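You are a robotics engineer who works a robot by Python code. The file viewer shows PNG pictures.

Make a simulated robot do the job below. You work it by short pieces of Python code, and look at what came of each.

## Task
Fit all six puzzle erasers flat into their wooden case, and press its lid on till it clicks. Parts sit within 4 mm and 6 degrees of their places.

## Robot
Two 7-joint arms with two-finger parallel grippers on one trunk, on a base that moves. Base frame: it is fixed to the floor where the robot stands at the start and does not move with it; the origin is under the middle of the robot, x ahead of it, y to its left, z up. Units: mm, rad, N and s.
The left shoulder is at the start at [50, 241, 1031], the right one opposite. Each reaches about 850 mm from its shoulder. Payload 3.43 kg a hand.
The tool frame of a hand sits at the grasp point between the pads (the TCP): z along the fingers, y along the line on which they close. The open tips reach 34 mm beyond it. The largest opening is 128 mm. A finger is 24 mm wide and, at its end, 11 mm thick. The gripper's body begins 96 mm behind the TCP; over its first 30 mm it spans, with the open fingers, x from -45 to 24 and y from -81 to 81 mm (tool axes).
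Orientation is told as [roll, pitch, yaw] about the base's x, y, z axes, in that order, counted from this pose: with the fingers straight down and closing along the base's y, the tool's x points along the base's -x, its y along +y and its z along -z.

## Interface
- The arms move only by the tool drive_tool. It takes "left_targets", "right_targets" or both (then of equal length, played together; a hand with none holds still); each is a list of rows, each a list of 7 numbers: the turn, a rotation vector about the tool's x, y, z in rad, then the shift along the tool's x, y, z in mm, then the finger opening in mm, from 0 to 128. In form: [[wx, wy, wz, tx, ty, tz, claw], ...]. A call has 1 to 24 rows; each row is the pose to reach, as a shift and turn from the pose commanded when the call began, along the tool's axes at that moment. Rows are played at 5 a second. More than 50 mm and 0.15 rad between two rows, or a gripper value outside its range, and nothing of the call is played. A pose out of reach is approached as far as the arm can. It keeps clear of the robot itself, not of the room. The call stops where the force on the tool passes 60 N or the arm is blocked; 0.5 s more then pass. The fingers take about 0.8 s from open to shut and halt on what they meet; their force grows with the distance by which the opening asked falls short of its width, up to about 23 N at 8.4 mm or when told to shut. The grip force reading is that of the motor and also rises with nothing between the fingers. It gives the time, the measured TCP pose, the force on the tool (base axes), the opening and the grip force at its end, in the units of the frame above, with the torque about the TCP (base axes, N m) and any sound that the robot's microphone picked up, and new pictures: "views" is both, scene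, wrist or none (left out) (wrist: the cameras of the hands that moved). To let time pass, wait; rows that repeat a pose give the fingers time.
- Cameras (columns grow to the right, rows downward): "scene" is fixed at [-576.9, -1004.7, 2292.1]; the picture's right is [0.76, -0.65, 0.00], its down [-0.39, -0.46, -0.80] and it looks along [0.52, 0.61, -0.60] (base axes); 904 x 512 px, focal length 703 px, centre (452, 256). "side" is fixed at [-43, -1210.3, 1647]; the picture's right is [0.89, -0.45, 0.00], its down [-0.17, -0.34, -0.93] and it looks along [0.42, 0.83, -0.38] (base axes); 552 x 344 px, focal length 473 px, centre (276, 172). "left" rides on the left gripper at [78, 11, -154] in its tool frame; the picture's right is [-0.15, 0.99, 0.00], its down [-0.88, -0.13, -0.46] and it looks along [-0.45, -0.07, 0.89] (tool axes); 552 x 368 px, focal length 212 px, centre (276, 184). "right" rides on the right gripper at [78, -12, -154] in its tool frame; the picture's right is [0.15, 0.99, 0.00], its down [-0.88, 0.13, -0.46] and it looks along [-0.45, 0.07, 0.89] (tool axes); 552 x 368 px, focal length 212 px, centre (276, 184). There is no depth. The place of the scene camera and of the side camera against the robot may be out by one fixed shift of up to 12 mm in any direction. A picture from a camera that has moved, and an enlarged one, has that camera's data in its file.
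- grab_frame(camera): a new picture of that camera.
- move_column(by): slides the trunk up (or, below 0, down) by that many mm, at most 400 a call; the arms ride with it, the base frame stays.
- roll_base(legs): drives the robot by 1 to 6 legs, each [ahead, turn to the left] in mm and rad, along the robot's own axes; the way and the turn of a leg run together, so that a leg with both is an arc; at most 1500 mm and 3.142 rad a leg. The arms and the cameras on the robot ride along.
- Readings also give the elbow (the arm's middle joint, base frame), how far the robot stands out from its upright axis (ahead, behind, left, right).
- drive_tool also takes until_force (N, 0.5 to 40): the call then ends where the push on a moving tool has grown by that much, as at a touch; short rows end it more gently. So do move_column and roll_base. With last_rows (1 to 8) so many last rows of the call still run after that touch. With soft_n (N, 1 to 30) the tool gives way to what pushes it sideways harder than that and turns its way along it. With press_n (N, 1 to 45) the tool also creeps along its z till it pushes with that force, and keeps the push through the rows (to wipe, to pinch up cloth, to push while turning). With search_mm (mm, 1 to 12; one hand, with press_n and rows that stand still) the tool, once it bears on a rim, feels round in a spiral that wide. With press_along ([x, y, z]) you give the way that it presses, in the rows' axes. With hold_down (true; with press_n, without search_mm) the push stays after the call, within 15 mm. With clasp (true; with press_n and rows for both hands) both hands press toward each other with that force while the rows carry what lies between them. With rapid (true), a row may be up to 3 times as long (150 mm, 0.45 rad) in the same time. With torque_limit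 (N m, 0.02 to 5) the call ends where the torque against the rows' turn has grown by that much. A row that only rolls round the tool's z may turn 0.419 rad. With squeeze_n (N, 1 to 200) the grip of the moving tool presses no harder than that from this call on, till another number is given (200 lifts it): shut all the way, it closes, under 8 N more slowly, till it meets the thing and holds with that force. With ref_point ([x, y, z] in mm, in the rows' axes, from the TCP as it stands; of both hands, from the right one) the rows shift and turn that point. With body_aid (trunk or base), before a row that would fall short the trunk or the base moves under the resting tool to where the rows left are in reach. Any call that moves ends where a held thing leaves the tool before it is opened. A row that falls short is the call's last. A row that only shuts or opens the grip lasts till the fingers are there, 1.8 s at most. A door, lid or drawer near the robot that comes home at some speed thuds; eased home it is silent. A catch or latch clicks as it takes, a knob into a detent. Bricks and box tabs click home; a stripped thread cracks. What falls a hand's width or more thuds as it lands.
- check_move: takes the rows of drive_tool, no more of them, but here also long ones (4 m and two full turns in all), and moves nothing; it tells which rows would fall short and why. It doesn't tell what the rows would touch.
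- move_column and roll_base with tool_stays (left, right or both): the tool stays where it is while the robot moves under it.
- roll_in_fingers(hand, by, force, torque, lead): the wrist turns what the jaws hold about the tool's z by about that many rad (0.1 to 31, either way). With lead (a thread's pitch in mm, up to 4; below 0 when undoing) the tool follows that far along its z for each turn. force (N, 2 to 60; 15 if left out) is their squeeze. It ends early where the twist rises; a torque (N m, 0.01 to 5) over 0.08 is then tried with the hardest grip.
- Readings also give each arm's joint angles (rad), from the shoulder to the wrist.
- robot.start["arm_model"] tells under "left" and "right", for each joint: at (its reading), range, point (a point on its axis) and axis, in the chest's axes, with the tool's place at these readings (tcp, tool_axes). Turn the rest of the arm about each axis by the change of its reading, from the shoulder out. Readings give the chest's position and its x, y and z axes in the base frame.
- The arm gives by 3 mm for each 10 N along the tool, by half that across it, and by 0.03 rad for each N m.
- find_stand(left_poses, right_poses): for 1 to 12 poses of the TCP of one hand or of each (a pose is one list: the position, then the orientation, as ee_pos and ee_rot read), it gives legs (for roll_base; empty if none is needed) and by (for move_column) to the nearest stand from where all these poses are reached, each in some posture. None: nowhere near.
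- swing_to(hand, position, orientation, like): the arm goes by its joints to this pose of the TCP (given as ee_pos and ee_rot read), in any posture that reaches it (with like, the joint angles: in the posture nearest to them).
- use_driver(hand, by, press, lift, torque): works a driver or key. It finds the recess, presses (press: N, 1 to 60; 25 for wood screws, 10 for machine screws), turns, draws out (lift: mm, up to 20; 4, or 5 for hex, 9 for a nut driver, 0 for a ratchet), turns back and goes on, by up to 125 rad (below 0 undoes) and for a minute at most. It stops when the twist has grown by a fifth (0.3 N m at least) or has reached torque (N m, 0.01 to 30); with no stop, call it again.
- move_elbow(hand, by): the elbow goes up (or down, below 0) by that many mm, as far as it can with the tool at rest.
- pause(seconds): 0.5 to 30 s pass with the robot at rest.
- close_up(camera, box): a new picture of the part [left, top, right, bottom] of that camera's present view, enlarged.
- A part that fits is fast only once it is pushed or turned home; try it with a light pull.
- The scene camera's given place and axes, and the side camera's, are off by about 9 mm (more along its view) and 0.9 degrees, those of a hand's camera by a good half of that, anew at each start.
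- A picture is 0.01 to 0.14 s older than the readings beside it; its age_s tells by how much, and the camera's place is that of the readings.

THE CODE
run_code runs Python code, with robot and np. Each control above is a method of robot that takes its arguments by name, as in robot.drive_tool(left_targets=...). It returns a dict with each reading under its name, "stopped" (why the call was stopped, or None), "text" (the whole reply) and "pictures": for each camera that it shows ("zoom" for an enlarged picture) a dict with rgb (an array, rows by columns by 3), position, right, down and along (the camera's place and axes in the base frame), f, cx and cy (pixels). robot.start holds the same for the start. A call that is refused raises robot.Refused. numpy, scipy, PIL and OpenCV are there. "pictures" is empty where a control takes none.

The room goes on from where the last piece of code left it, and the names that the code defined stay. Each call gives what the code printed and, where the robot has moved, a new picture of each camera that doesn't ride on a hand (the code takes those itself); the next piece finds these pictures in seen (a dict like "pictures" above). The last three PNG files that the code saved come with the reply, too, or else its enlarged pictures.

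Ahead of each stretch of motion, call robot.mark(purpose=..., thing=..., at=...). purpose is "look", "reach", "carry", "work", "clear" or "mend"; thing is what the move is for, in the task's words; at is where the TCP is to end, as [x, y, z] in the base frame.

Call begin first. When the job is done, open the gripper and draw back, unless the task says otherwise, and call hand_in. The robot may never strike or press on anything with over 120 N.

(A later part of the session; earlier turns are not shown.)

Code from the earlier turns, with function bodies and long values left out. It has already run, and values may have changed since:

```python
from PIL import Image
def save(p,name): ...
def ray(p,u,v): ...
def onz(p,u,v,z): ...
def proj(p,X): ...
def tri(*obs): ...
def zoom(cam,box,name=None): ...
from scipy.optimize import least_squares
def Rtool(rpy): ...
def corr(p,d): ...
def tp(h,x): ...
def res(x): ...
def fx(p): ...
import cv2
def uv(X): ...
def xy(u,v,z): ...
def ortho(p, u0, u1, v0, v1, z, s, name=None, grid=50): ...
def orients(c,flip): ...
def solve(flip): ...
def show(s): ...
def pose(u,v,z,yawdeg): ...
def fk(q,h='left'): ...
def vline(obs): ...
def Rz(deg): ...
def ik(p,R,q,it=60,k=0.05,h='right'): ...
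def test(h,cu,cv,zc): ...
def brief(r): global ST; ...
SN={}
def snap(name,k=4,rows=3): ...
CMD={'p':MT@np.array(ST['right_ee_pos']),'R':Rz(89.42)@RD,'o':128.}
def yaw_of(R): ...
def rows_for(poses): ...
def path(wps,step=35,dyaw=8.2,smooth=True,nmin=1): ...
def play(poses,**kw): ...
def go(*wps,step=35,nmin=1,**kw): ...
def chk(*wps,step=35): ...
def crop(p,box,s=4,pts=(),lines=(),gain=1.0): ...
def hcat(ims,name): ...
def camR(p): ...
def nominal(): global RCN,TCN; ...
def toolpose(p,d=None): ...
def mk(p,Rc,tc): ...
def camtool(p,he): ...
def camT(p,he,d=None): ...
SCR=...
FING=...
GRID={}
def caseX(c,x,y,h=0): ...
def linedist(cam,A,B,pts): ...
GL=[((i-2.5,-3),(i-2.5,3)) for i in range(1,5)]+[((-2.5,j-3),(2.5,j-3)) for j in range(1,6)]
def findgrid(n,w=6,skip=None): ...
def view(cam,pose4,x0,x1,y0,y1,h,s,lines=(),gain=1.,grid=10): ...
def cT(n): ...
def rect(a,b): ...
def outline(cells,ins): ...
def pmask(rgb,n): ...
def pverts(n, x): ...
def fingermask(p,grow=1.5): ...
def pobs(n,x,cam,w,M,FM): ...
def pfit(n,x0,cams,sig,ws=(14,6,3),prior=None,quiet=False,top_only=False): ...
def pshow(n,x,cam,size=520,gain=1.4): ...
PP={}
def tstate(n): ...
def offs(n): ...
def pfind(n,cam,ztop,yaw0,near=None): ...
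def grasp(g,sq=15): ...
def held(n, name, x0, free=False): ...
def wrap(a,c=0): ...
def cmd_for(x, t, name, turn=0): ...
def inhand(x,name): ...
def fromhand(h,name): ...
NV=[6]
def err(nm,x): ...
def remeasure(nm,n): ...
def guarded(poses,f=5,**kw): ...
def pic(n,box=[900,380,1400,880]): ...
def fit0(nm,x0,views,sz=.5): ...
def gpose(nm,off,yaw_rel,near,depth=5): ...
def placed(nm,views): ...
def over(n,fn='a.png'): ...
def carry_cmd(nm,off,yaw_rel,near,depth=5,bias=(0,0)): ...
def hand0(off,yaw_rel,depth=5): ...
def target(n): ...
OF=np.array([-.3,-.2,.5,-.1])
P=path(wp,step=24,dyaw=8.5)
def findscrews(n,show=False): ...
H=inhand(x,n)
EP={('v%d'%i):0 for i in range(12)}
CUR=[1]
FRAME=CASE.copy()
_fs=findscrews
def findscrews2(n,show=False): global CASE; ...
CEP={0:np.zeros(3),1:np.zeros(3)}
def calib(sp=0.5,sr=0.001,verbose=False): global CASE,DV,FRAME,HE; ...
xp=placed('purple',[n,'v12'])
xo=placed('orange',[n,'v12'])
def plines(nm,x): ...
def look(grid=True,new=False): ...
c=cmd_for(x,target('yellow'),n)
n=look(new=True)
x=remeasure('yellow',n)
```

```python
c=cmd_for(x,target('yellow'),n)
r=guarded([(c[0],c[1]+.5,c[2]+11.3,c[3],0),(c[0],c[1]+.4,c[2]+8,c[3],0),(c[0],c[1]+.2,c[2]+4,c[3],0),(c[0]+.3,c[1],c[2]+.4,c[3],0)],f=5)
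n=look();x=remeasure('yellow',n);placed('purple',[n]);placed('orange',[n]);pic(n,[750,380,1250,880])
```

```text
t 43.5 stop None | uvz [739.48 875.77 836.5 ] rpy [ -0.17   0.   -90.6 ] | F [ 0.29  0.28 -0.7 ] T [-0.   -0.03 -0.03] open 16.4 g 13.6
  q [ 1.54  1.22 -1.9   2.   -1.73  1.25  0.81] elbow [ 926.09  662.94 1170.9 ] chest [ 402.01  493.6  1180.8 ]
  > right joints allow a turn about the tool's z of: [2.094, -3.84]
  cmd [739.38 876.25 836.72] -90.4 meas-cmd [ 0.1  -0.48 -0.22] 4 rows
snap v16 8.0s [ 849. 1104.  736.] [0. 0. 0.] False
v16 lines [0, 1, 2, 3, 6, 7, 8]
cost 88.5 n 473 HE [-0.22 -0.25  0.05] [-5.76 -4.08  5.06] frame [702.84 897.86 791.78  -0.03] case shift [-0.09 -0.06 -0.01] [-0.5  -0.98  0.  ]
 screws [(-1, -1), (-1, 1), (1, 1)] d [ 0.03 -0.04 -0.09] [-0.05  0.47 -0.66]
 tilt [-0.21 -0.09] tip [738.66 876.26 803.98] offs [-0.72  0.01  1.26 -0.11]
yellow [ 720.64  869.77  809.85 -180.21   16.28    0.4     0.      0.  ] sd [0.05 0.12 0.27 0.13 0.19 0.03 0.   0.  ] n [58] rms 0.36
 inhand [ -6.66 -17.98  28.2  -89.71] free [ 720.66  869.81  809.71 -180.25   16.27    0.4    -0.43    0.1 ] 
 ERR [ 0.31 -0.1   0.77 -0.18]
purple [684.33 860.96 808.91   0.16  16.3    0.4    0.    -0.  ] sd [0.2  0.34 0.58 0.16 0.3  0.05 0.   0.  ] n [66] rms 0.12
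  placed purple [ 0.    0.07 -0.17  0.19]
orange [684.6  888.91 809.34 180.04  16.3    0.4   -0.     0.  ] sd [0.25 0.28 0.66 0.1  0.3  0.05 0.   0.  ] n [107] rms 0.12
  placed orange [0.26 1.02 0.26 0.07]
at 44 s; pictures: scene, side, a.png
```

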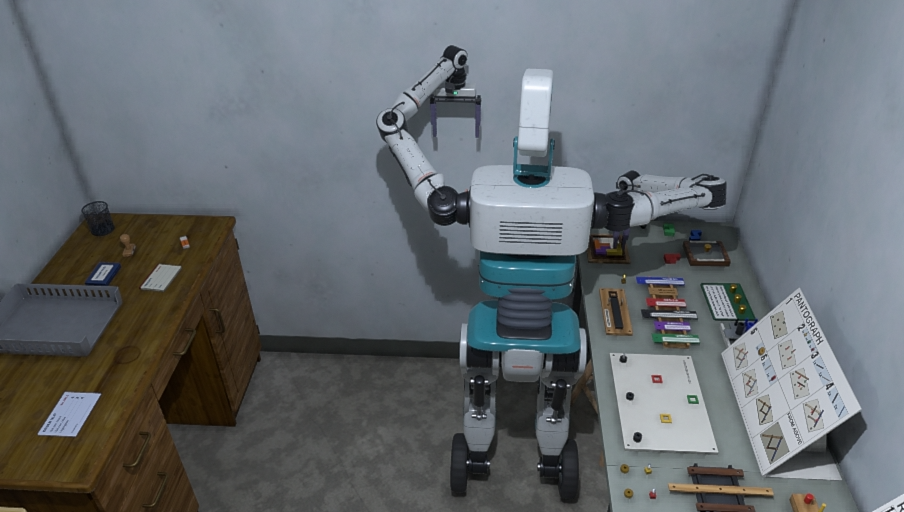

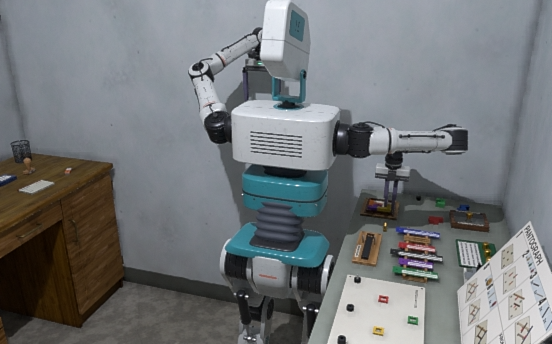

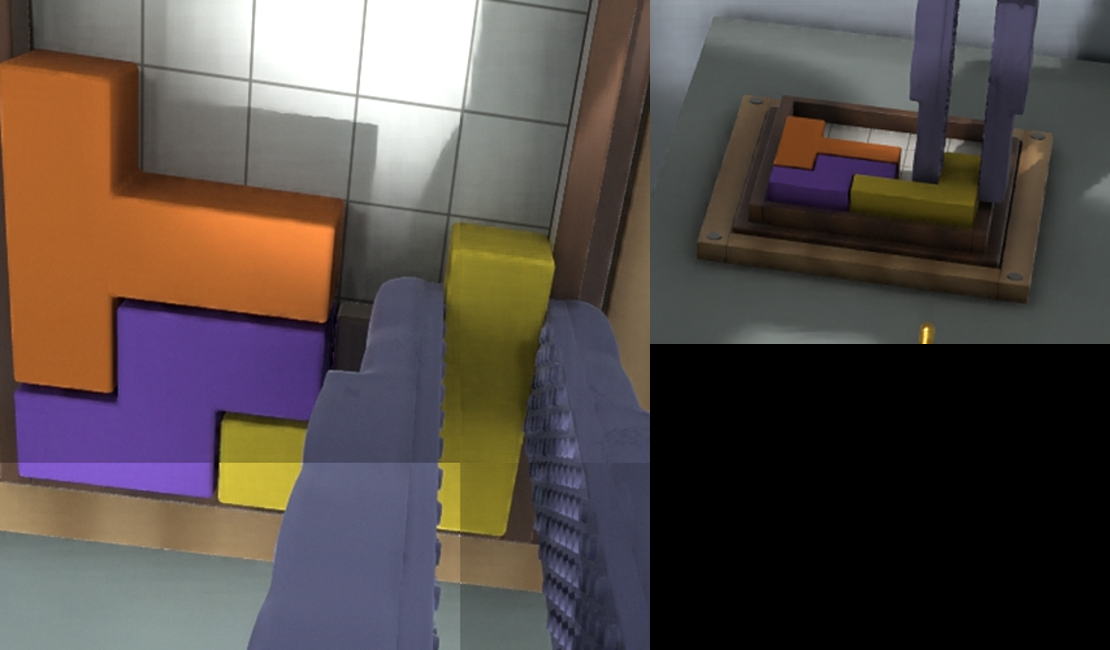

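```python
ZT=CASE[2]+5.1
PP['red']=fit0('red',PP['red'],['v0','v12']);PP['green']=fit0('green',PP['green'],['v0','v9']);PP['blue']=fit0('blue',PP['blue'],['v0','v9'])
a=np.r_[CMD['p'],CMD['yaw']]
robot.mark(purpose='clear',thing='yellow eraser',at=list(xy(a[0],a[1],a[2])))
play([(*a,26)])
RO=(-9,-14.5);g=gpose('red',RO,-90,-87)-OF;print(g)
robot.mark(purpose='reach',thing='red eraser',at=list(xy(*g[:3])))
go((a[0],a[1],a[2]+28,a[3],26),(a[0]+60,a[1]-15,868,a[3]+1,49),(g[0]-18,g[1]+4,864,g[3],49),(g[0],g[1],g[2]+12,g[3],49),step=26)
n=look();PP['red']=fit0('red',PP['red'],[n],2);over(n)
```

```text
red [920.54 844.44 796.9    3.43  16.41   0.4    0.    -0.  ] sd [0.06 0.04 0.13 0.08 0.19 0.03 0.   0.  ] n [95, 167] rms 0.24
green [ 939.22 1015.51  796.9    -4.88   16.75    0.39    0.     -0.  ] sd [0.19 0.05 0.26 0.09 0.14 0.03 0.   0.  ] n [77, 193] rms 0.50
blue [1026.63  981.36  797.21    7.67   16.94    0.41    0.     -0.  ] sd [0.26 0.04 0.22 0.1  0.1  0.03 0.   0.  ] n [102, 165] rms 0.48
t 44.3 stop None | uvz [739.41 875.56 836.6 ] rpy [ -0.17   0.   -90.6 ] | F [0.36 0.63 0.1 ] T [ 0.01  0.01 -0.03] open 26.7 g 0.0
  q [ 1.54  1.22 -1.9   2.   -1.73  1.25  0.81] elbow [ 926.09  662.94 1170.9 ] chest [ 402.01  493.6  1180.8 ]
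  > right joints allow a turn about the tool's z of: [2.094, -3.84]
  cmd [739.38 876.25 836.72] -90.4 meas-cmd [ 0.02 -0.69 -0.12] 1 rows
[912.73 829.63 825.4  -86.47]
t 46.6 stop None | uvz [915.1  827.61 836.3 ] rpy [ -0.23   0.   -86.76] | F [ 0.28 -0.    0.4 ] T [-0.07 -0.03 -0.02] open 48.4 g 0.0
  q [ 1.5   1.59 -1.85  1.8  -1.65  1.23  0.15] elbow [ 953.46  545.9  1174.4 ] chest [ 401.94  493.53 1180.9 ]
  > right joints allow a turn about the tool's z of: [2.793, -3.142]
  cmd [912.73 829.63 837.4 ] -86.47 meas-cmd [ 2.37 -2.02 -1.1 ] 9 rows
snap v17 6.5s [ 849. 1104.  736.] [0. 0. 0.] False
v17 lines []
cost 90.7 n 481 HE [-0.22 -0.24 -0.01] [-5.85 -4.17  5.26] frame [702.87 897.89 791.53   0.03] case shift [-0.09 -0.06 -0.01] [-0.49 -0.98  0.  ]
 screws [(1, -1)] d [-0.01  0.02  0.02] [-0.52 -0.52  0.55]
 tilt [-0.29 -0.09] tip [914.4  829.47 804.  ] offs [ 1.67 -0.16  0.6  -0.3 ]
red [920.55 844.66 796.38   3.46  16.23   0.4    0.    -0.  ] sd [0.05 0.11 0.38 0.08 0.24 0.04 0.   0.  ] n [176] rms 0.22
at 47 s; pictures: scene, side, a.png
```

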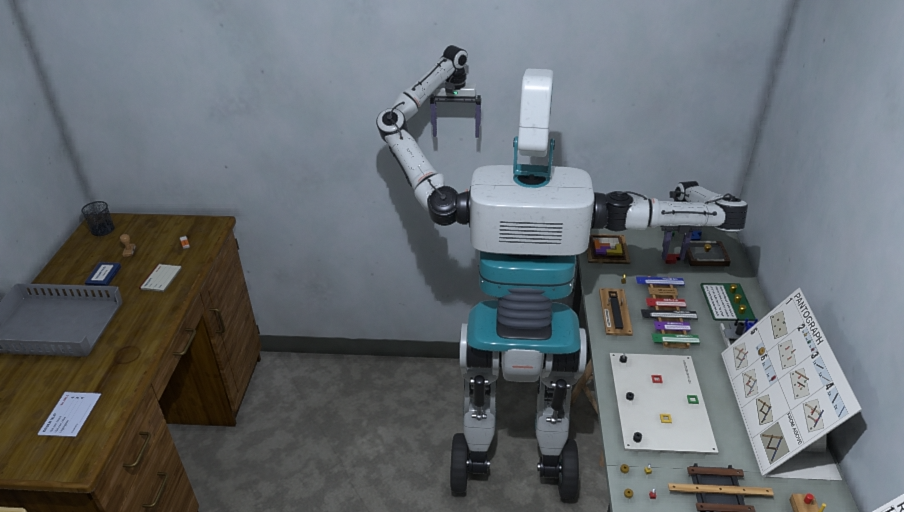

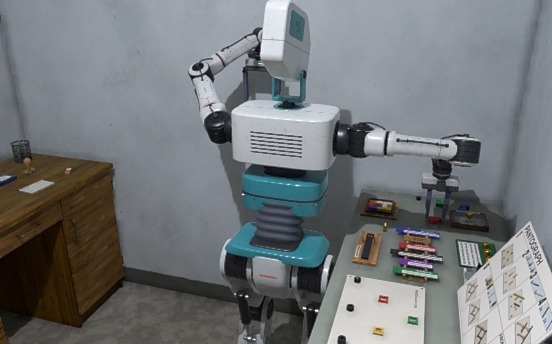

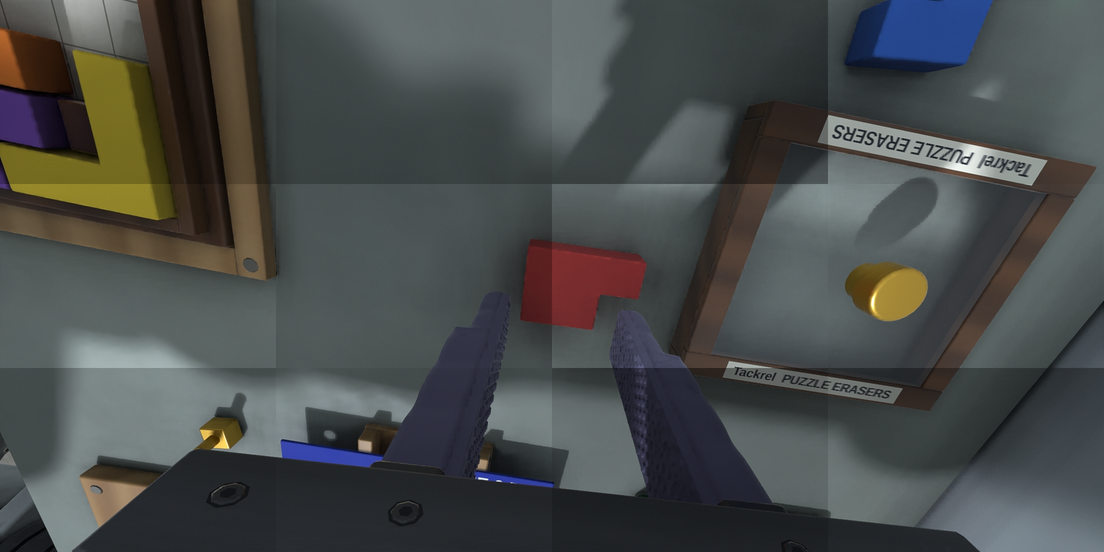

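```python
g=gpose('red',RO,-90,-87,5.3)-offs(n)*[.8,1,1,1];grasp(g);assert 32<ST['right_opening']<37
H=hand0(RO,-90);OF=np.array([-.5,.2,.8,-.1]);c=carry_cmd('red',RO,-90,-180,bias=(-1,0));a=CMD['p'].copy();print(c)
robot.mark(purpose='carry',thing='red eraser',at=list(xy(*c[:3])))
go((a[0]-4,a[1]+2,a[2]+36,CMD['yaw']-4,0),(c[0]+8,c[1]-3,c[2]+34,c[3]+3,0),(c[0],c[1],c[2]+20,c[3],0),step=24)
n=look(new=True);x=pfit('red',fromhand(H,n),[cT(n)],[20,20,1,10,.2,.03,.001,.001]);H=inhand(x,n);x=remeasure('red',n);placed('yellow',[n,'v17']);placed('orange',[n]);pic(n,[950,380,1450,880])
```

```text
t 48.1 stop None | uvz [912.   828.65 822.9 ] rpy [ -0.17   0.   -86.36] | F [ 0.56 -0.15  0.  ] T [-0.   -0.03 -0.01] open 34.7 g 10.7
  q [ 1.47  1.58 -1.86  1.79 -1.66  1.19  0.15] elbow [ 955.3   555.34 1175.3 ] chest [ 401.94  493.53 1180.8 ]
  > right joints allow a turn about the tool's z of: [2.793, -3.142]
  cmd [911.1  829.81 824.49] -86.23 meas-cmd [ 0.9  -1.16 -1.59] 3 rows
[ 714.35  932.72  837.03 -179.87]
t 51.3 stop None | uvz [714.35 933.02 856.3 ] rpy [ -0.23  -0.29 180.12] | F [ 0.07  0.21 -0.4 ] T [-0.03  0.01  0.01] open 34.6 g 14.1
  q [ 1.5   1.04 -1.76  1.81 -1.67  1.33  2.34] elbow [ 903.07  710.12 1166.7 ] chest [ 402.08  493.39 1181.  ]
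  > right joints allow a turn about the tool's z of: [0.524, -5.236]
  cmd [714.35 932.72 857.03] -179.87 meas-cmd [ 0.    0.3  -0.73] 13 rows
snap v18 7.4s [ 849. 1104.  736.] [0. 0. 0.] False
v18 lines [0, 7, 8]
cost 91.4 n 500 HE [-0.22 -0.24 -0.02] [-5.81 -4.18  5.15] frame [702.81 897.9  791.65   0.04] case shift [-0.09 -0.06 -0.01] [-0.51 -0.9  -0.03]
 screws [(1, -1), (1, 1)] d [ 0.   -0.01  0.  ] [ 0.35 -0.14 -0.1 ]
 tilt [-0.28  0.15] tip [713.95 933.97 823.67] offs [-0.41  1.25  0.64 -0.02]
red [728.48 925.   828.96 -90.34  16.07   0.41   0.     0.  ] sd [0.09 0.05 0.28 0.1  0.17 0.03 0.   0.  ] n [153] rms 0.27
red [728.52 925.01 829.06 -90.33  15.94   0.41   0.     0.  ] sd [0.09 0.05 0.25 0.1  0.17 0.03 0.   0.  ] n [153] rms 0.26
 inhand [14.53  8.98 28.52 89.56] free [728.65 924.98 829.24 -90.43  15.83   0.41   0.47   0.31] 
 ERR [-0.77  1.   20.11 -0.34]
yellow [720.7  869.81 809.04 179.73  16.3    0.42  -0.     0.  ] sd [0.06 0.03 0.07 0.06 0.3  0.03 0.   0.  ] n [90, 146] rms 0.18
  placed yellow [ 0.38 -0.19  0.09 -0.28]
orange [684.47 887.99 808.95 180.22  16.3    0.4    0.    -0.  ] sd [ 0.92 20.    1.    1.82  0.3   0.05  0.    0.  ] n [10] rms 0.00
  placed orange [ 0.16  0.   -0.    0.21]
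at 51 s; pictures: scene, side, a.png
```

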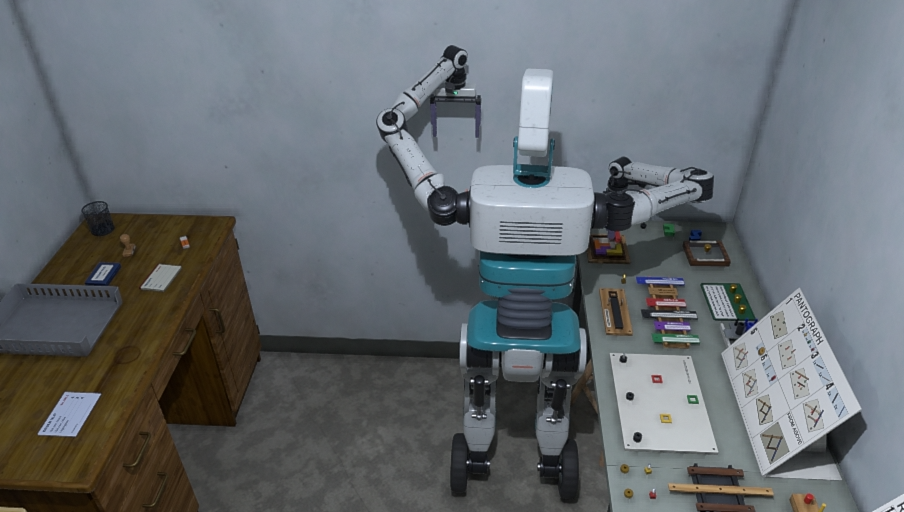

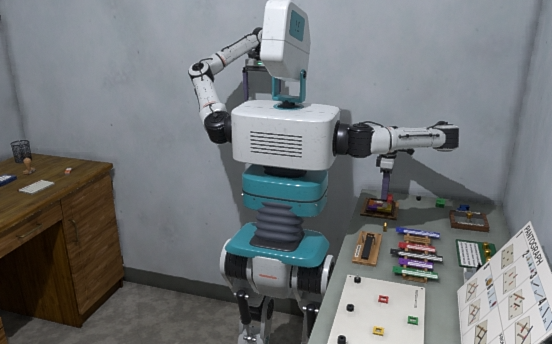

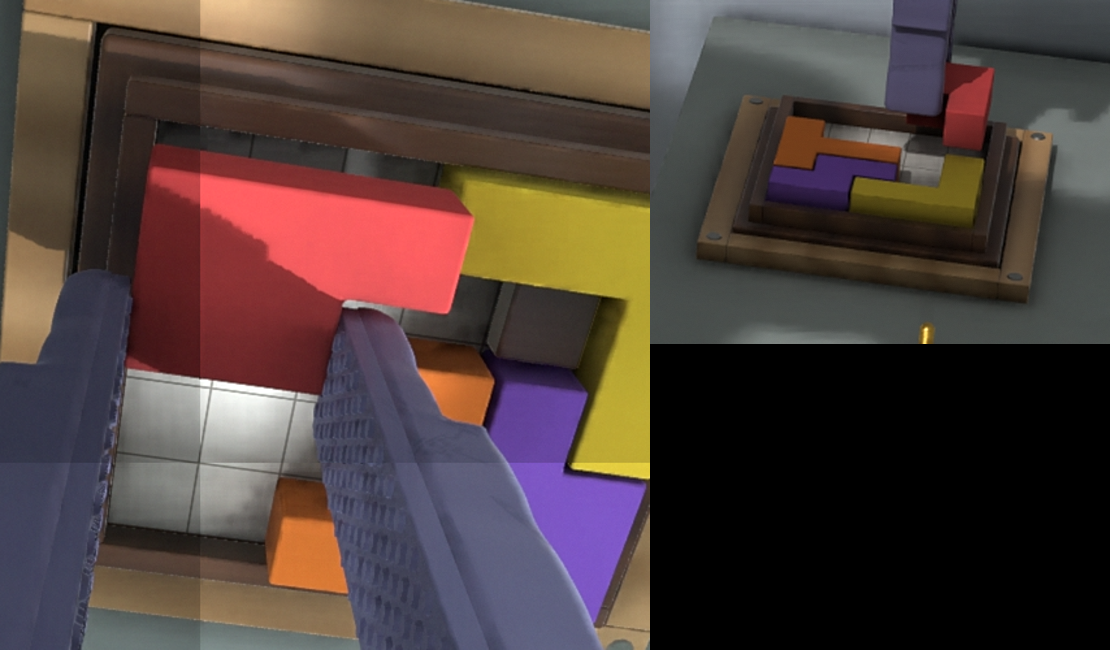

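```python
OM=np.array([-.55,.2,.9,-.1])
def cmd_b(x,t,n,k=.6):
    return cmd_for(x,t,n)+k*(offs(n)-OM)*[1,1,0,0]
c=cmd_b(x,target('red'),n)
r=guarded([(c[0]-.5,c[1],c[2]+16,c[3],0),(c[0]-.5,c[1]-.1,c[2]+12.2,c[3],0)],f=4)
n=look();x=remeasure('red',n);e=err('red',x)
if not r['stopped'] and abs(e[1])<.9 and -1.8<e[0]<.5:
    c=cmd_b(x,target('red'),n,.3)
    r=guarded([(c[0]-.4,c[1]-.1,c[2]+10.5,c[3],0),(c[0]-.3,c[1]-.1,c[2]+7,c[3],0),(c[0]+.3,c[1]+.2,c[2]+3.5,c[3],0),(c[0]+.5,c[1]+.3,c[2]+.4,c[3],0)],f=5)
    n=look();x=remeasure('red',n)
pic(n,[950,380,1450,880])
```

```text
t 52.0 stop None | uvz [713.7  931.55 849.1 ] rpy [ -0.23  -0.29 180.23] | F [ 0.78  0.06 -1.8 ] T [-0.01  0.01  0.02] open 34.6 g 13.8
  q [ 1.48  1.04 -1.77  1.81 -1.68  1.31  2.34] elbow [ 902.37  710.56 1164.  ] chest [ 402.01  493.6  1181.  ]
  > right joints allow a turn about the tool's z of: [0.524, -5.236]
  cmd [714.66 932.16 849.12] -179.52 meas-cmd [-0.97 -0.61 -0.02] 2 rows
snap v19 6.4s [ 849. 1104.  736.] [0. 0. 0.] False
v19 lines [0, 1, 7, 8]
cost 95.1 n 518 HE [-0.22 -0.24 -0.  ] [-5.89 -4.13  5.34] frame [702.91 897.94 791.41   0.02] case shift [-0.09 -0.06 -0.01] [-0.52 -0.91 -0.03]
 screws [(1, -1), (1, 1)] d [-0.03 -0.   -0.01] [-0.88 -0.34  0.83]
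 tilt [-0.28  0.24] tip [714.14 931.91 815.97] offs [-0.52 -0.25  0.85 -0.3 ]
red [728.65 922.95 821.16 -90.25  15.96   0.41   0.     0.  ] sd [0.09 0.05 0.25 0.1  0.17 0.03 0.   0.  ] n [153] rms 0.28
 inhand [14.45  8.99 28.7  89.57] free [728.75 922.91 821.28 -90.41  15.88   0.41   0.62   0.29] 
 ERR [-0.75 -1.08 12.45 -0.25]
at 52 s; pictures: scene, side, a.png
```

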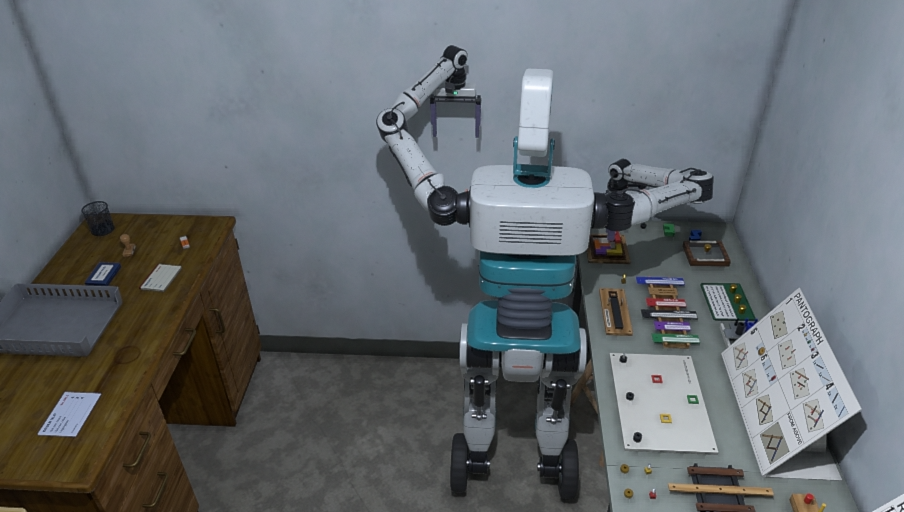

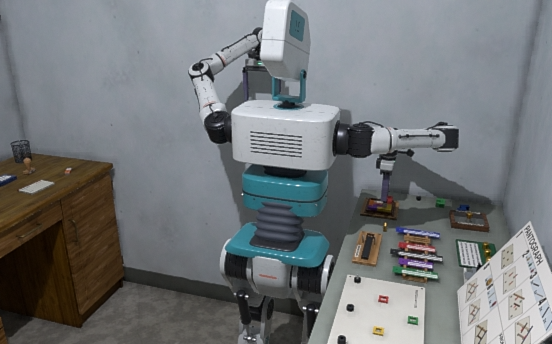

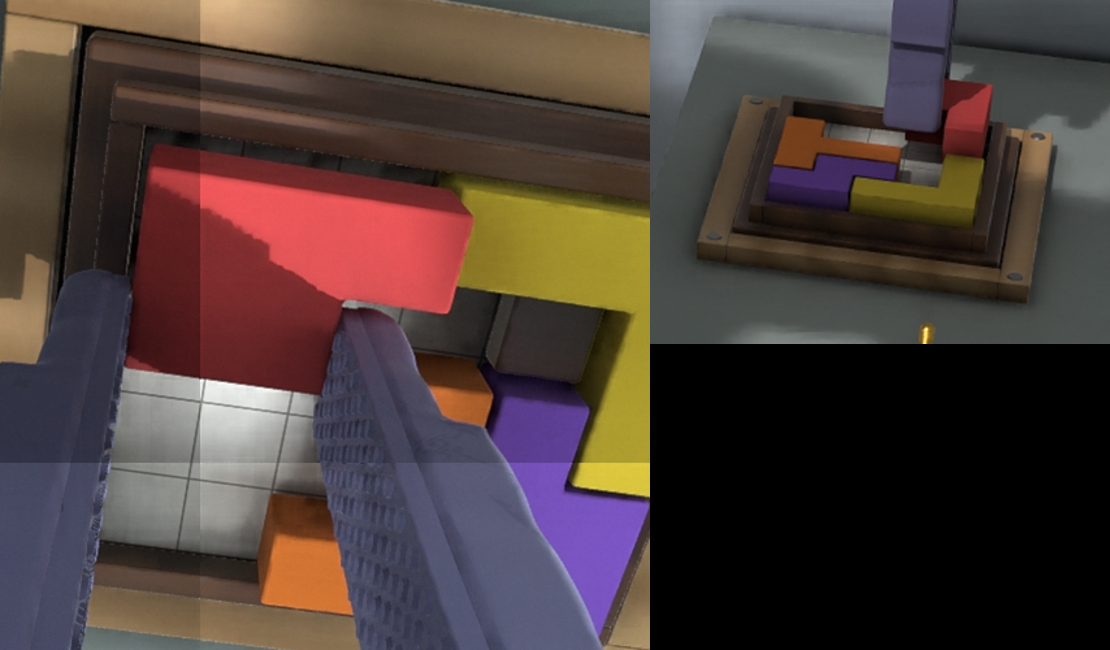

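```python
c=cmd_for(x,target('red'),n)
r=guarded([(c[0]-.7,c[1]-.8,c[2]+8.5,c[3],0),(c[0],c[1]-.3,c[2]+4.5,c[3],0),(c[0]+.4,c[1]+.1,c[2]+.6,c[3],0)],f=5)
n=look();x=remeasure('red',n);pic(n,[950,380,1450,880])
```

```text
t 53.1 stop None | uvz [715.47 931.87 838.  ] rpy [ -0.23  -0.06 180.75] | F [-0.01 -0.57  0.6 ] T [-0.01  0.    0.02] open 34.6 g 13.2
  q [ 1.46  1.04 -1.77  1.8  -1.7   1.29  2.33] elbow [ 902.38  711.26 1158.6 ] chest [ 402.01  493.6  1181.  ]
  > right joints allow a turn about the tool's z of: [0.698, -5.236]
  cmd [715.77 933.28 837.27] -179.28 meas-cmd [-0.3  -1.4   0.73] 3 rows
snap v20 5.7s [ 849. 1104.  736.] [0. 0. 0.] False
v20 lines [0, 1, 5, 7, 8]
cost 98.5 n 538 HE [-0.22 -0.24 -0.01] [-5.89 -4.16  5.31] frame [702.89 897.91 791.48   0.03] case shift [-0.09 -0.06 -0.01] [-0.49 -0.93 -0.05]
 screws [(1, -1), (1, 1)] d [-0.   -0.02  0.  ] [ 0.12  0.32 -0.5 ]
 tilt [-0.26  0.26] tip [715.7  932.73 804.43] offs [-0.07 -0.54  1.16 -0.02]
red [729.18 924.08 809.87 -90.42  16.02   0.41   0.     0.  ] sd [0.1  0.06 0.28 0.15 0.2  0.03 0.   0.  ] n [122] rms 0.63
 inhand [13.35  8.8  28.46 88.88] free [731.88 923.93 811.03 -90.22  16.01   0.41   0.72  10.23] 
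 ERR [-0.23  0.1   1.09 -0.39]
at 53 s; pictures: scene, side, a.png
```

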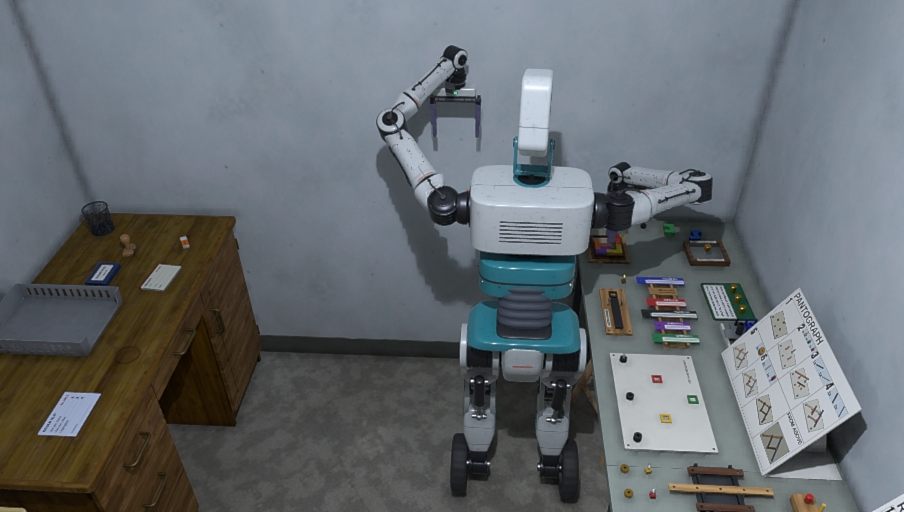

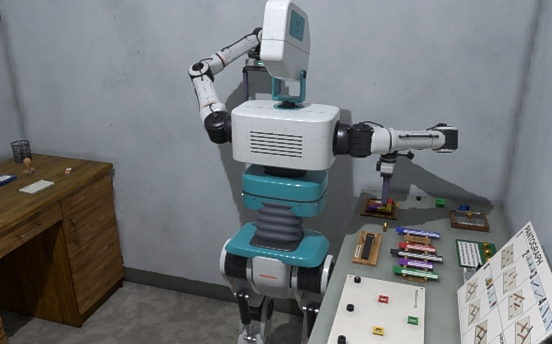

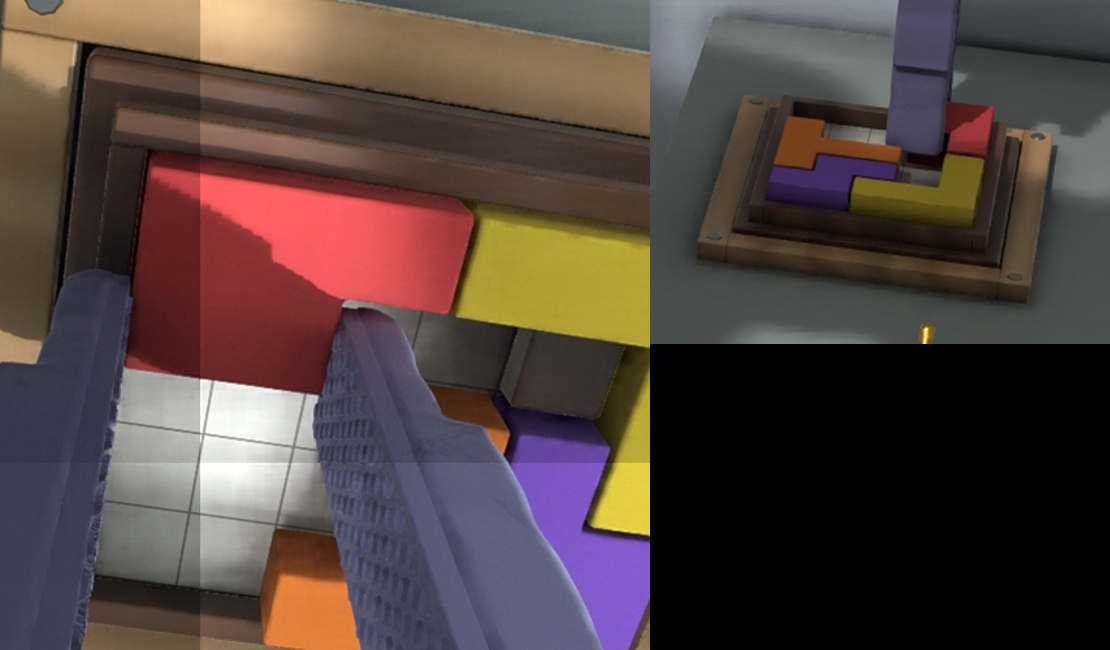

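```python
print(err('red',fromhand(H,n)))
a=np.r_[CMD['p'],CMD['yaw']];GO=(0,-14)
OF=np.array([0,0,.8,-.1]);g=gpose('green',GO,90,-275)-OF;print(g)
wp=[(a[0],a[1],a[2]+26,a[3],43),(a[0]+100,a[1]+25,868,a[3]-35,49),(g[0]-12,g[1]-5,860,g[3]+3,49),(g[0],g[1],g[2]+12,g[3],49)]
chk(*wp,(*g,49),step=26)
g2=gpose('green',(4,0),0,-185)-OF
chk((a[0],a[1],a[2]+26,a[3],43),(g2[0],g2[1],860,g2[3],66),(*g2,66))
gb=gpose('blue',(0,0),0,-175)-OF
chk((a[0],a[1],a[2]+26,a[3],43),(gb[0],gb[1],880,gb[3],66),(*gb,66))
for q in[(1100,462),(1500,508),(1900,555)]:print('skirt',onz(cT('v0'),*q,0))
for q in[(1620,10),(2200,660)]:print('table edge',onz(cT('v9'),*q,779.5))
Image.fromarray(np.clip(SN['v0']['rgb'][400:700,950:1450]*2.,0,255).astype(np.uint8)).resize((1000,600)).save('a.png')
```

```text
[ 0.91 -0.07  0.93  0.28]
[ 938.03 1001.56  825.1  -274.78]
every row is in reach
right hand would fall short: row 11, 12, 13, 14, 15, 16, 17, 18, 19, 20, 21, 22, 23, 24 (row 11: joint 6, 7 at its end (1 is at the shoulder); short by 9.0 mm and 0.157 rad; another posture of the arm reaches the last pose; with body_aid the robot looks for a place from which the rows are in reach)
right hand would fall short: row 12, 13, 14, 15, 16, 17, 18, 19, 20, 21, 22, 23 (row 12: joint 6, 7 at its end (1 is at the shoulder); short by 14.0 mm and 0.14 rad; another posture of the arm reaches the last pose; with body_aid the robot looks for a place from which the rows are in reach)
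skirt [ 576.14 1106.42    0.  ]
skirt [ -24.54 1092.71    0.  ]
skirt [-658.6  1079.71    0.  ]
table edge [ 864.91 1089.09  779.5 ]
table edge [1098.61 1087.7   779.5 ]
at 53 s; pictures: scene, side, a.png
```

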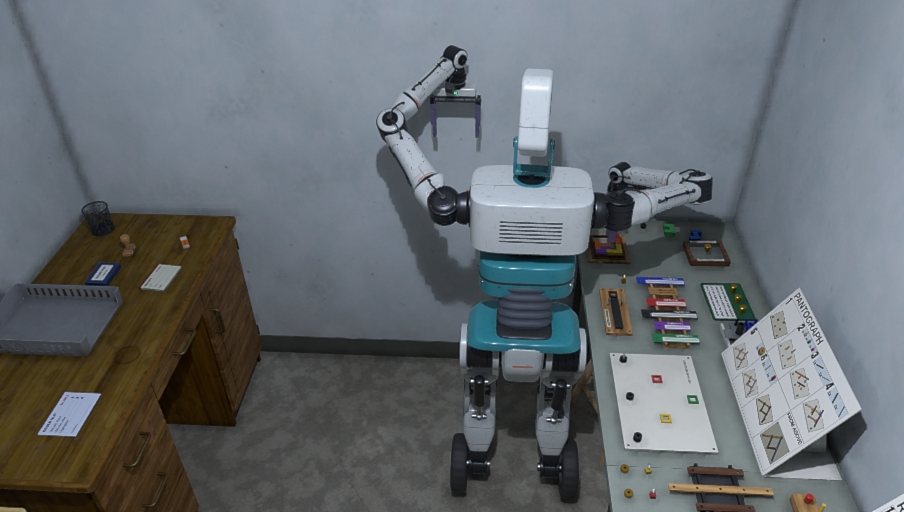

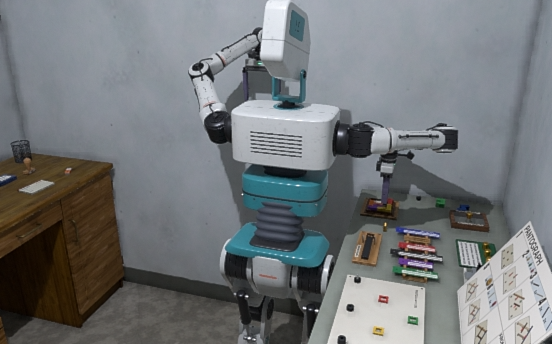

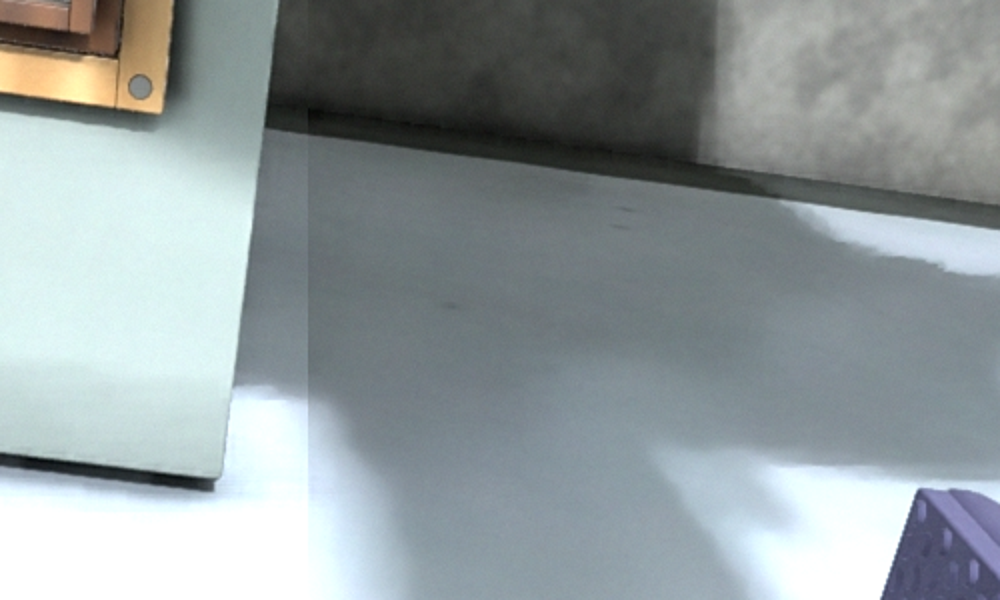

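```python
robot.mark(purpose='clear',thing='red eraser',at=list(xy(a[0],a[1],a[2])))
play([(a[0],a[1],a[2]-.5,a[3],43),(a[0],a[1],a[2]-.5,a[3],43)][:1]) if False else play([(*a,43)])
robot.mark(purpose='reach',thing='green eraser',at=list(xy(*g[:3])))
go(*wp,step=26)
n=look();PP['green']=fit0('green',PP['green'],[n],2);over(n)
```

```text
t 54.1 stop None | uvz [715.61 931.73 837.9 ] rpy [ -0.23  -0.06 180.75] | F [-0.71 -0.13 -0.2 ] T [ 0.04 -0.   -0.03] open 42.9 g 0.1
  q [ 1.46  1.04 -1.77  1.8  -1.7   1.29  2.33] elbow [ 902.38  711.26 1158.6 ] chest [ 402.01  493.6  1181.  ]
  > right joints allow a turn about the tool's z of: [0.698, -5.236]
  cmd [715.77 933.28 837.27] -179.28 meas-cmd [-0.16 -1.55  0.63] 1 rows
t 58.4 stop None | uvz [937.67 999.32 837.8 ] rpy [ 0.23  0.06 85.01] | F [ 0.85  0.13 -0.3 ] T [ 0.01 -0.02 -0.02] open 48.0 g 0.0
  q [ 0.79  0.78 -0.31  0.99 -2.37  1.74  3.01] elbow [ 859.79  710.38 1036.4 ] chest [ 401.94  493.53 1180.8 ]
  > right joints allow a turn about the tool's z of: [0.0, -6.109]
  cmd [ 938.03 1001.56  837.1 ] -274.78 meas-cmd [-0.36 -2.25  0.7 ] 13 rows
snap v21 6.6s [ 849. 1104.  736.] [0. 0. 0.] False
v21 lines []
cost 100.4 n 546 HE [-0.22 -0.24  0.05] [-5.9  -4.07  5.35] frame [702.96 897.91 791.39  -0.03] case shift [-0.09 -0.06 -0.01] [-0.5  -0.93 -0.05]
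 screws [(1, 1)] d [ 0.    0.02 -0.02] [-0.48  0.42  0.55]
 tilt [-0.41  0.08] tip [936.85 999.49 804.1 ] offs [-1.17 -2.07  1.   -0.2 ]
green [ 938.38 1015.54  795.64   -4.97   16.39    0.46    0.     -0.  ] sd [0.03 0.15 0.32 0.1  0.19 0.03 0.   0.  ] n [219] rms 0.38
at 58 s; pictures: scene, side, a.png
```

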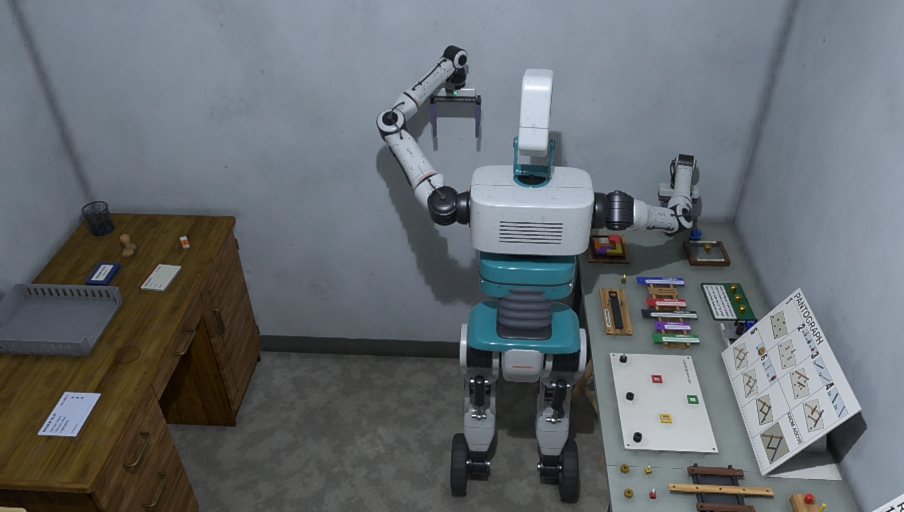

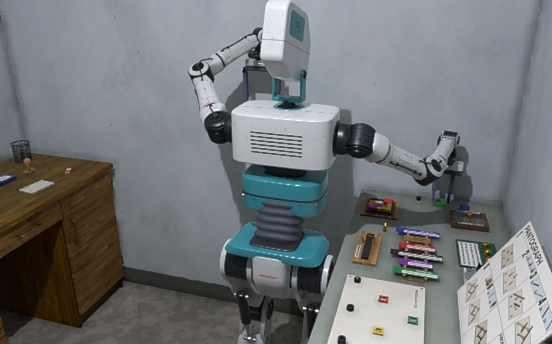

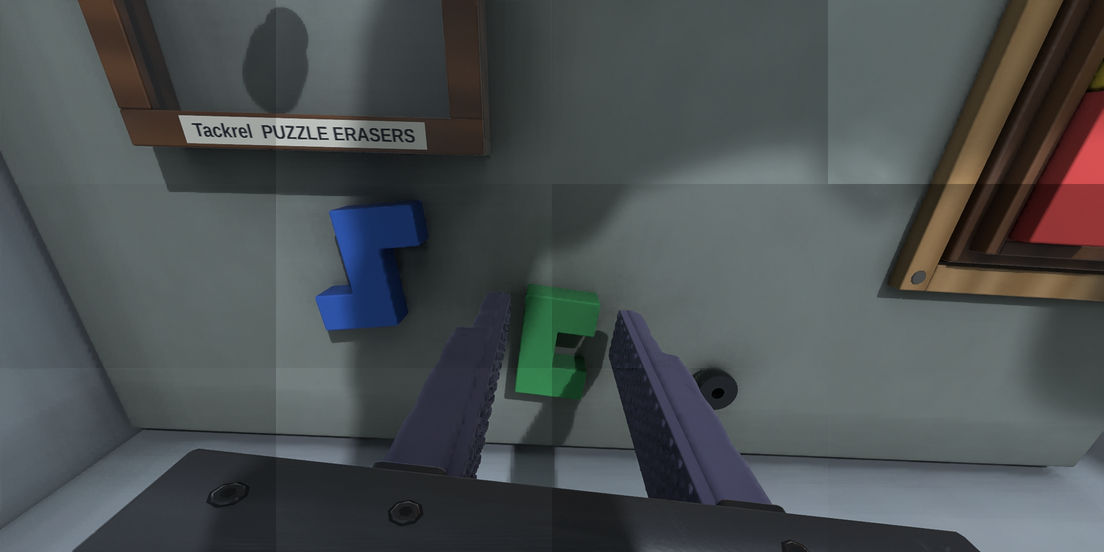

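```python
g=gpose('green',GO,90,-275,5.2)-offs(n)*[.8,.7,1,1];g[3]=max(g[3],CMD['yaw']);grasp(g);assert 32<ST['right_opening']<37
H=hand0(GO,90);OF=np.array([-.5,0,.8,-.1]);c=carry_cmd('green',GO,90,-180,bias=(0,1.8));a=CMD['p'].copy();print(c)
wp=[(a[0]-4,a[1]-2,a[2]+36,CMD['yaw']+6,0),(c[0]+14,c[1]+4,c[2]+34,c[3],0),(c[0],c[1],c[2]+20,c[3],0)]
k=robot.check_move(right_targets=rows_for(path(wp+[(*c,0)],step=24)))['text'];print(k);assert 'every row' in k
robot.mark(purpose='carry',thing='green eraser',at=list(xy(*c[:3])))
go(*wp,step=24)
n=look(new=True);x=pfit('green',fromhand(H,n),[cT(n)],[20,20,1,10,.2,.03,.001,.001]);H=inhand(x,n);x=remeasure('green',n);placed('red',[n]);placed('orange',[n]);pic(n,[950,380,1450,880])
```

```text
t 60.1 stop None | uvz [ 937.72 1002.57  824.9 ] rpy [ 0.23 -0.06 85.07] | F [-0.21  0.07  0.4 ] T [-0.04  0.   -0.03] open 34.6 g 13.4
  q [ 0.79  0.77 -0.32  0.96 -2.37  1.7   3.  ] elbow [ 855.23  712.64 1034.5 ] chest [ 402.01  493.6  1180.8 ]
  > right joints allow a turn about the tool's z of: [0.0, -6.109]
  cmd [ 938.1  1003.04  823.44] -274.77 meas-cmd [-0.39 -0.47  1.46] 3 rows
[ 699.02  934.78  836.89 -179.98]
every row is in reach
t 63.2 stop None | uvz [699.88 934.45 857.2 ] rpy [  0.29  -0.17 180.01] | F [-0.63  0.5  -0.8 ] T [ 0.03 -0.   -0.01] open 34.6 g 13.1
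  q [ 0.74  0.85 -0.75  1.81 -2.04  1.8   2.24] elbow [ 867.85  692.29 1030.7 ] chest [ 401.5   492.55 1182.4 ]
  > right joints allow a turn about the tool's z of: [0.873, -5.236]
  cmd [699.02 934.78 856.89] -179.98 meas-cmd [ 0.86 -0.33  0.31] 13 rows
snap v22 7.8s [ 849. 1104.  736.] [0. 0. 0.] False
v22 lines [0]
cost 101.1 n 559 HE [-0.23 -0.24  0.05] [-5.92 -4.08  5.38] frame [702.98 897.89 791.34  -0.04] case shift [-0.09 -0.06 -0.01] [-0.5  -0.93 -0.05]
 screws [(1, -1), (1, 1)] d [-0.   -0.    0.02] [-0.25  0.29  0.36]
 tilt [-0.26 -0.25] tip [700.59 934.52 823.97] offs [ 1.57 -0.26  1.08  0.05]
green [ 687.04  934.49  829.18 -270.2    16.11    0.41    0.      0.  ] sd [0.14 0.07 0.27 0.16 0.15 0.03 0.   0.  ] n [117] rms 0.34
green [ 687.08  934.49  829.26 -270.17   16.08    0.42    0.      0.  ] sd [0.13 0.07 0.24 0.16 0.15 0.03 0.   0.  ] n [118] rms 0.36
 inhand [-13.53   0.04  28.77 -90.24] free [ 687.    934.42  828.97 -270.33   16.15    0.42    0.34    0.38] 
 ERR [ 2.55  1.51 20.63 -0.08]
red [730.31 923.71 808.62 270.17  16.3    0.38   0.    -0.  ] sd [0.08 0.05 0.37 0.13 0.3  0.04 0.   0.  ] n [122] rms 0.33
  placed red [ 0.79 -0.21 -0.01  0.26]
orange [684.51 888.27 808.63 178.95  16.3    0.4   -0.     0.  ] sd [0.79 0.6  1.   1.35 0.3  0.05 0.   0.  ] n [15] rms 0.15
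  placed orange [ 0.04  0.28 -0.   -0.96]
at 63 s; pictures: scene, side, a.png
```

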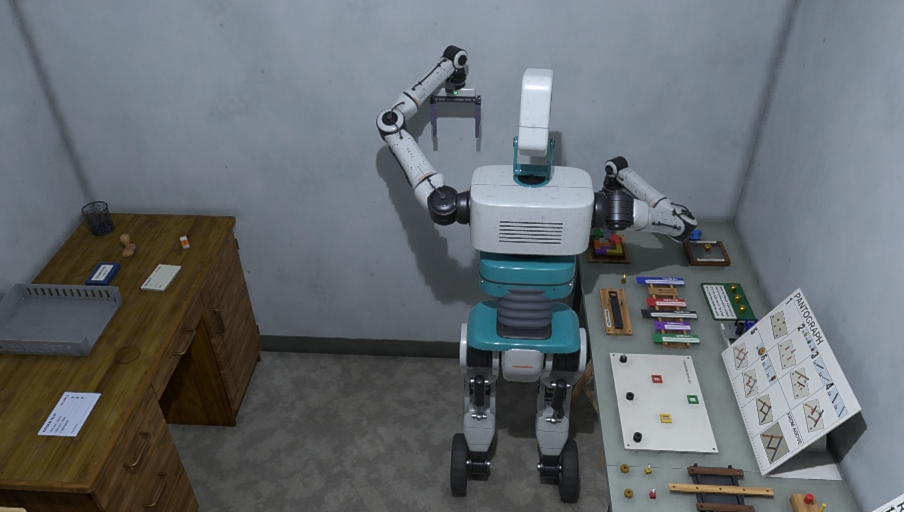

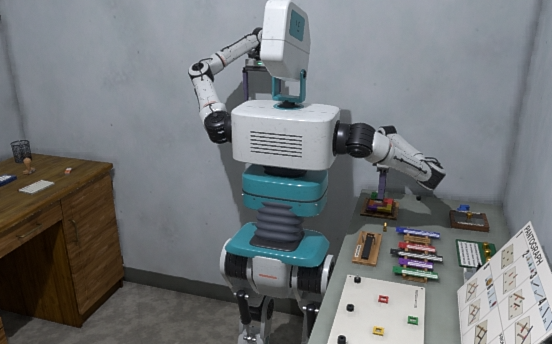

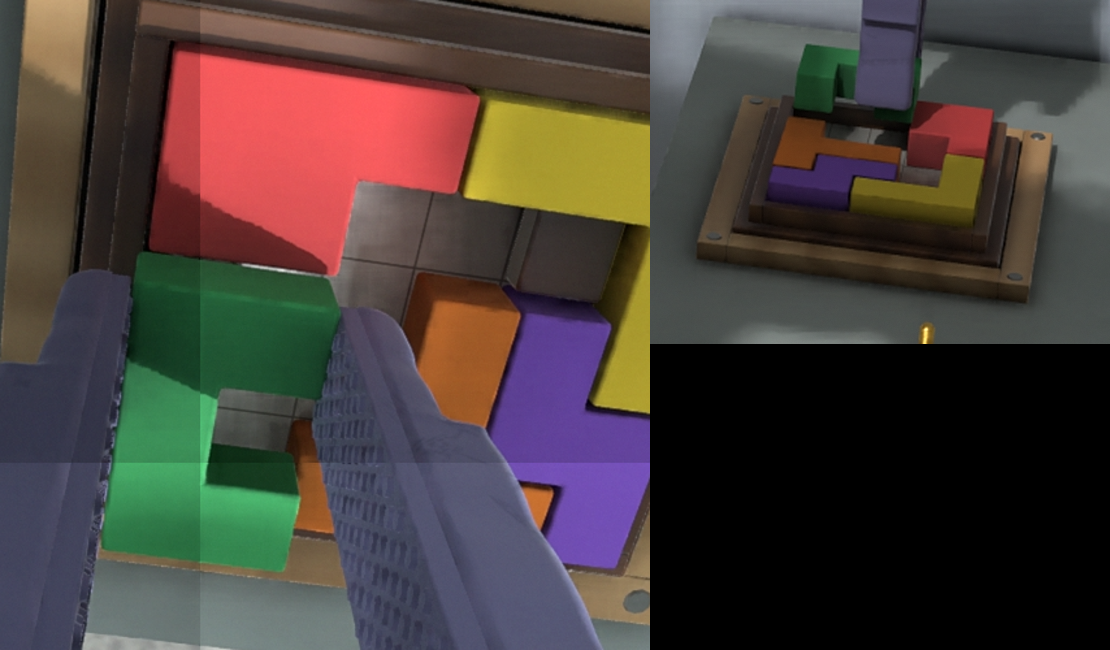

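```python
c=cmd_b(x,target('green'),n,.4)
r=guarded([(c[0],c[1]+1.8,c[2]+20,c[3],0),(c[0],c[1]+1.8,c[2]+15.5,c[3],0),(c[0],c[1]+.3,c[2]+13,c[3],0),(c[0],c[1]-1.2,c[2]+12.2,c[3],0)],f=5)
n=look(new=True);x=remeasure('green',n);print(err('green',fromhand(H,n)));pic(n,[950,380,1450,880])
```

```text
t 64.3 stop None | uvz [697.84 930.52 847.5 ] rpy [  0.11  -0.23 179.95] | F [ 0.99  0.13 -1.2 ] T [-0.01 -0.01 -0.02] open 34.6 g 13.4
  q [ 0.72  0.85 -0.76  1.81 -2.06  1.78  2.25] elbow [ 868.47  691.08 1031.4 ] chest [ 401.5   492.41 1182.4 ]
  > right joints allow a turn about the tool's z of: [0.873, -5.236]
  cmd [697.32 931.91 848.46] -179.9 meas-cmd [ 0.52 -1.39 -0.96] 4 rows
snap v23 6.8s [ 849. 1104.  736.] [0. 0. 0.] False
v23 lines [5]
cost 103.0 n 572 HE [-0.22 -0.24  0.05] [-5.89 -4.08  5.33] frame [702.95 897.89 791.44  -0.03] case shift [-0.09 -0.06 -0.01] [-0.5  -0.93 -0.05]
 screws [(1, -1), (1, 1)] d [ 0.01  0.01 -0.03] [ 0.36  0.01 -0.83]
 tilt [-0.23 -0.09] tip [697.78 932.48 815.11] offs [ 0.46  0.57  0.64 -0.08]
green [ 684.21  932.43  820.32 -270.16   16.12    0.42    0.      0.  ] sd [0.15 0.07 0.28 0.2  0.15 0.03 0.   0.  ] n [107] rms 0.45
 inhand [-13.59   0.06  28.85 -90.17] free [ 684.06  932.36  819.87 -270.19   16.21    0.41    0.42    0.48] 
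 ERR [-0.3  -0.55 11.58 -0.08]
[-0.28 -0.54 11.58 -0.17]
at 64 s; pictures: scene, side, a.png
```

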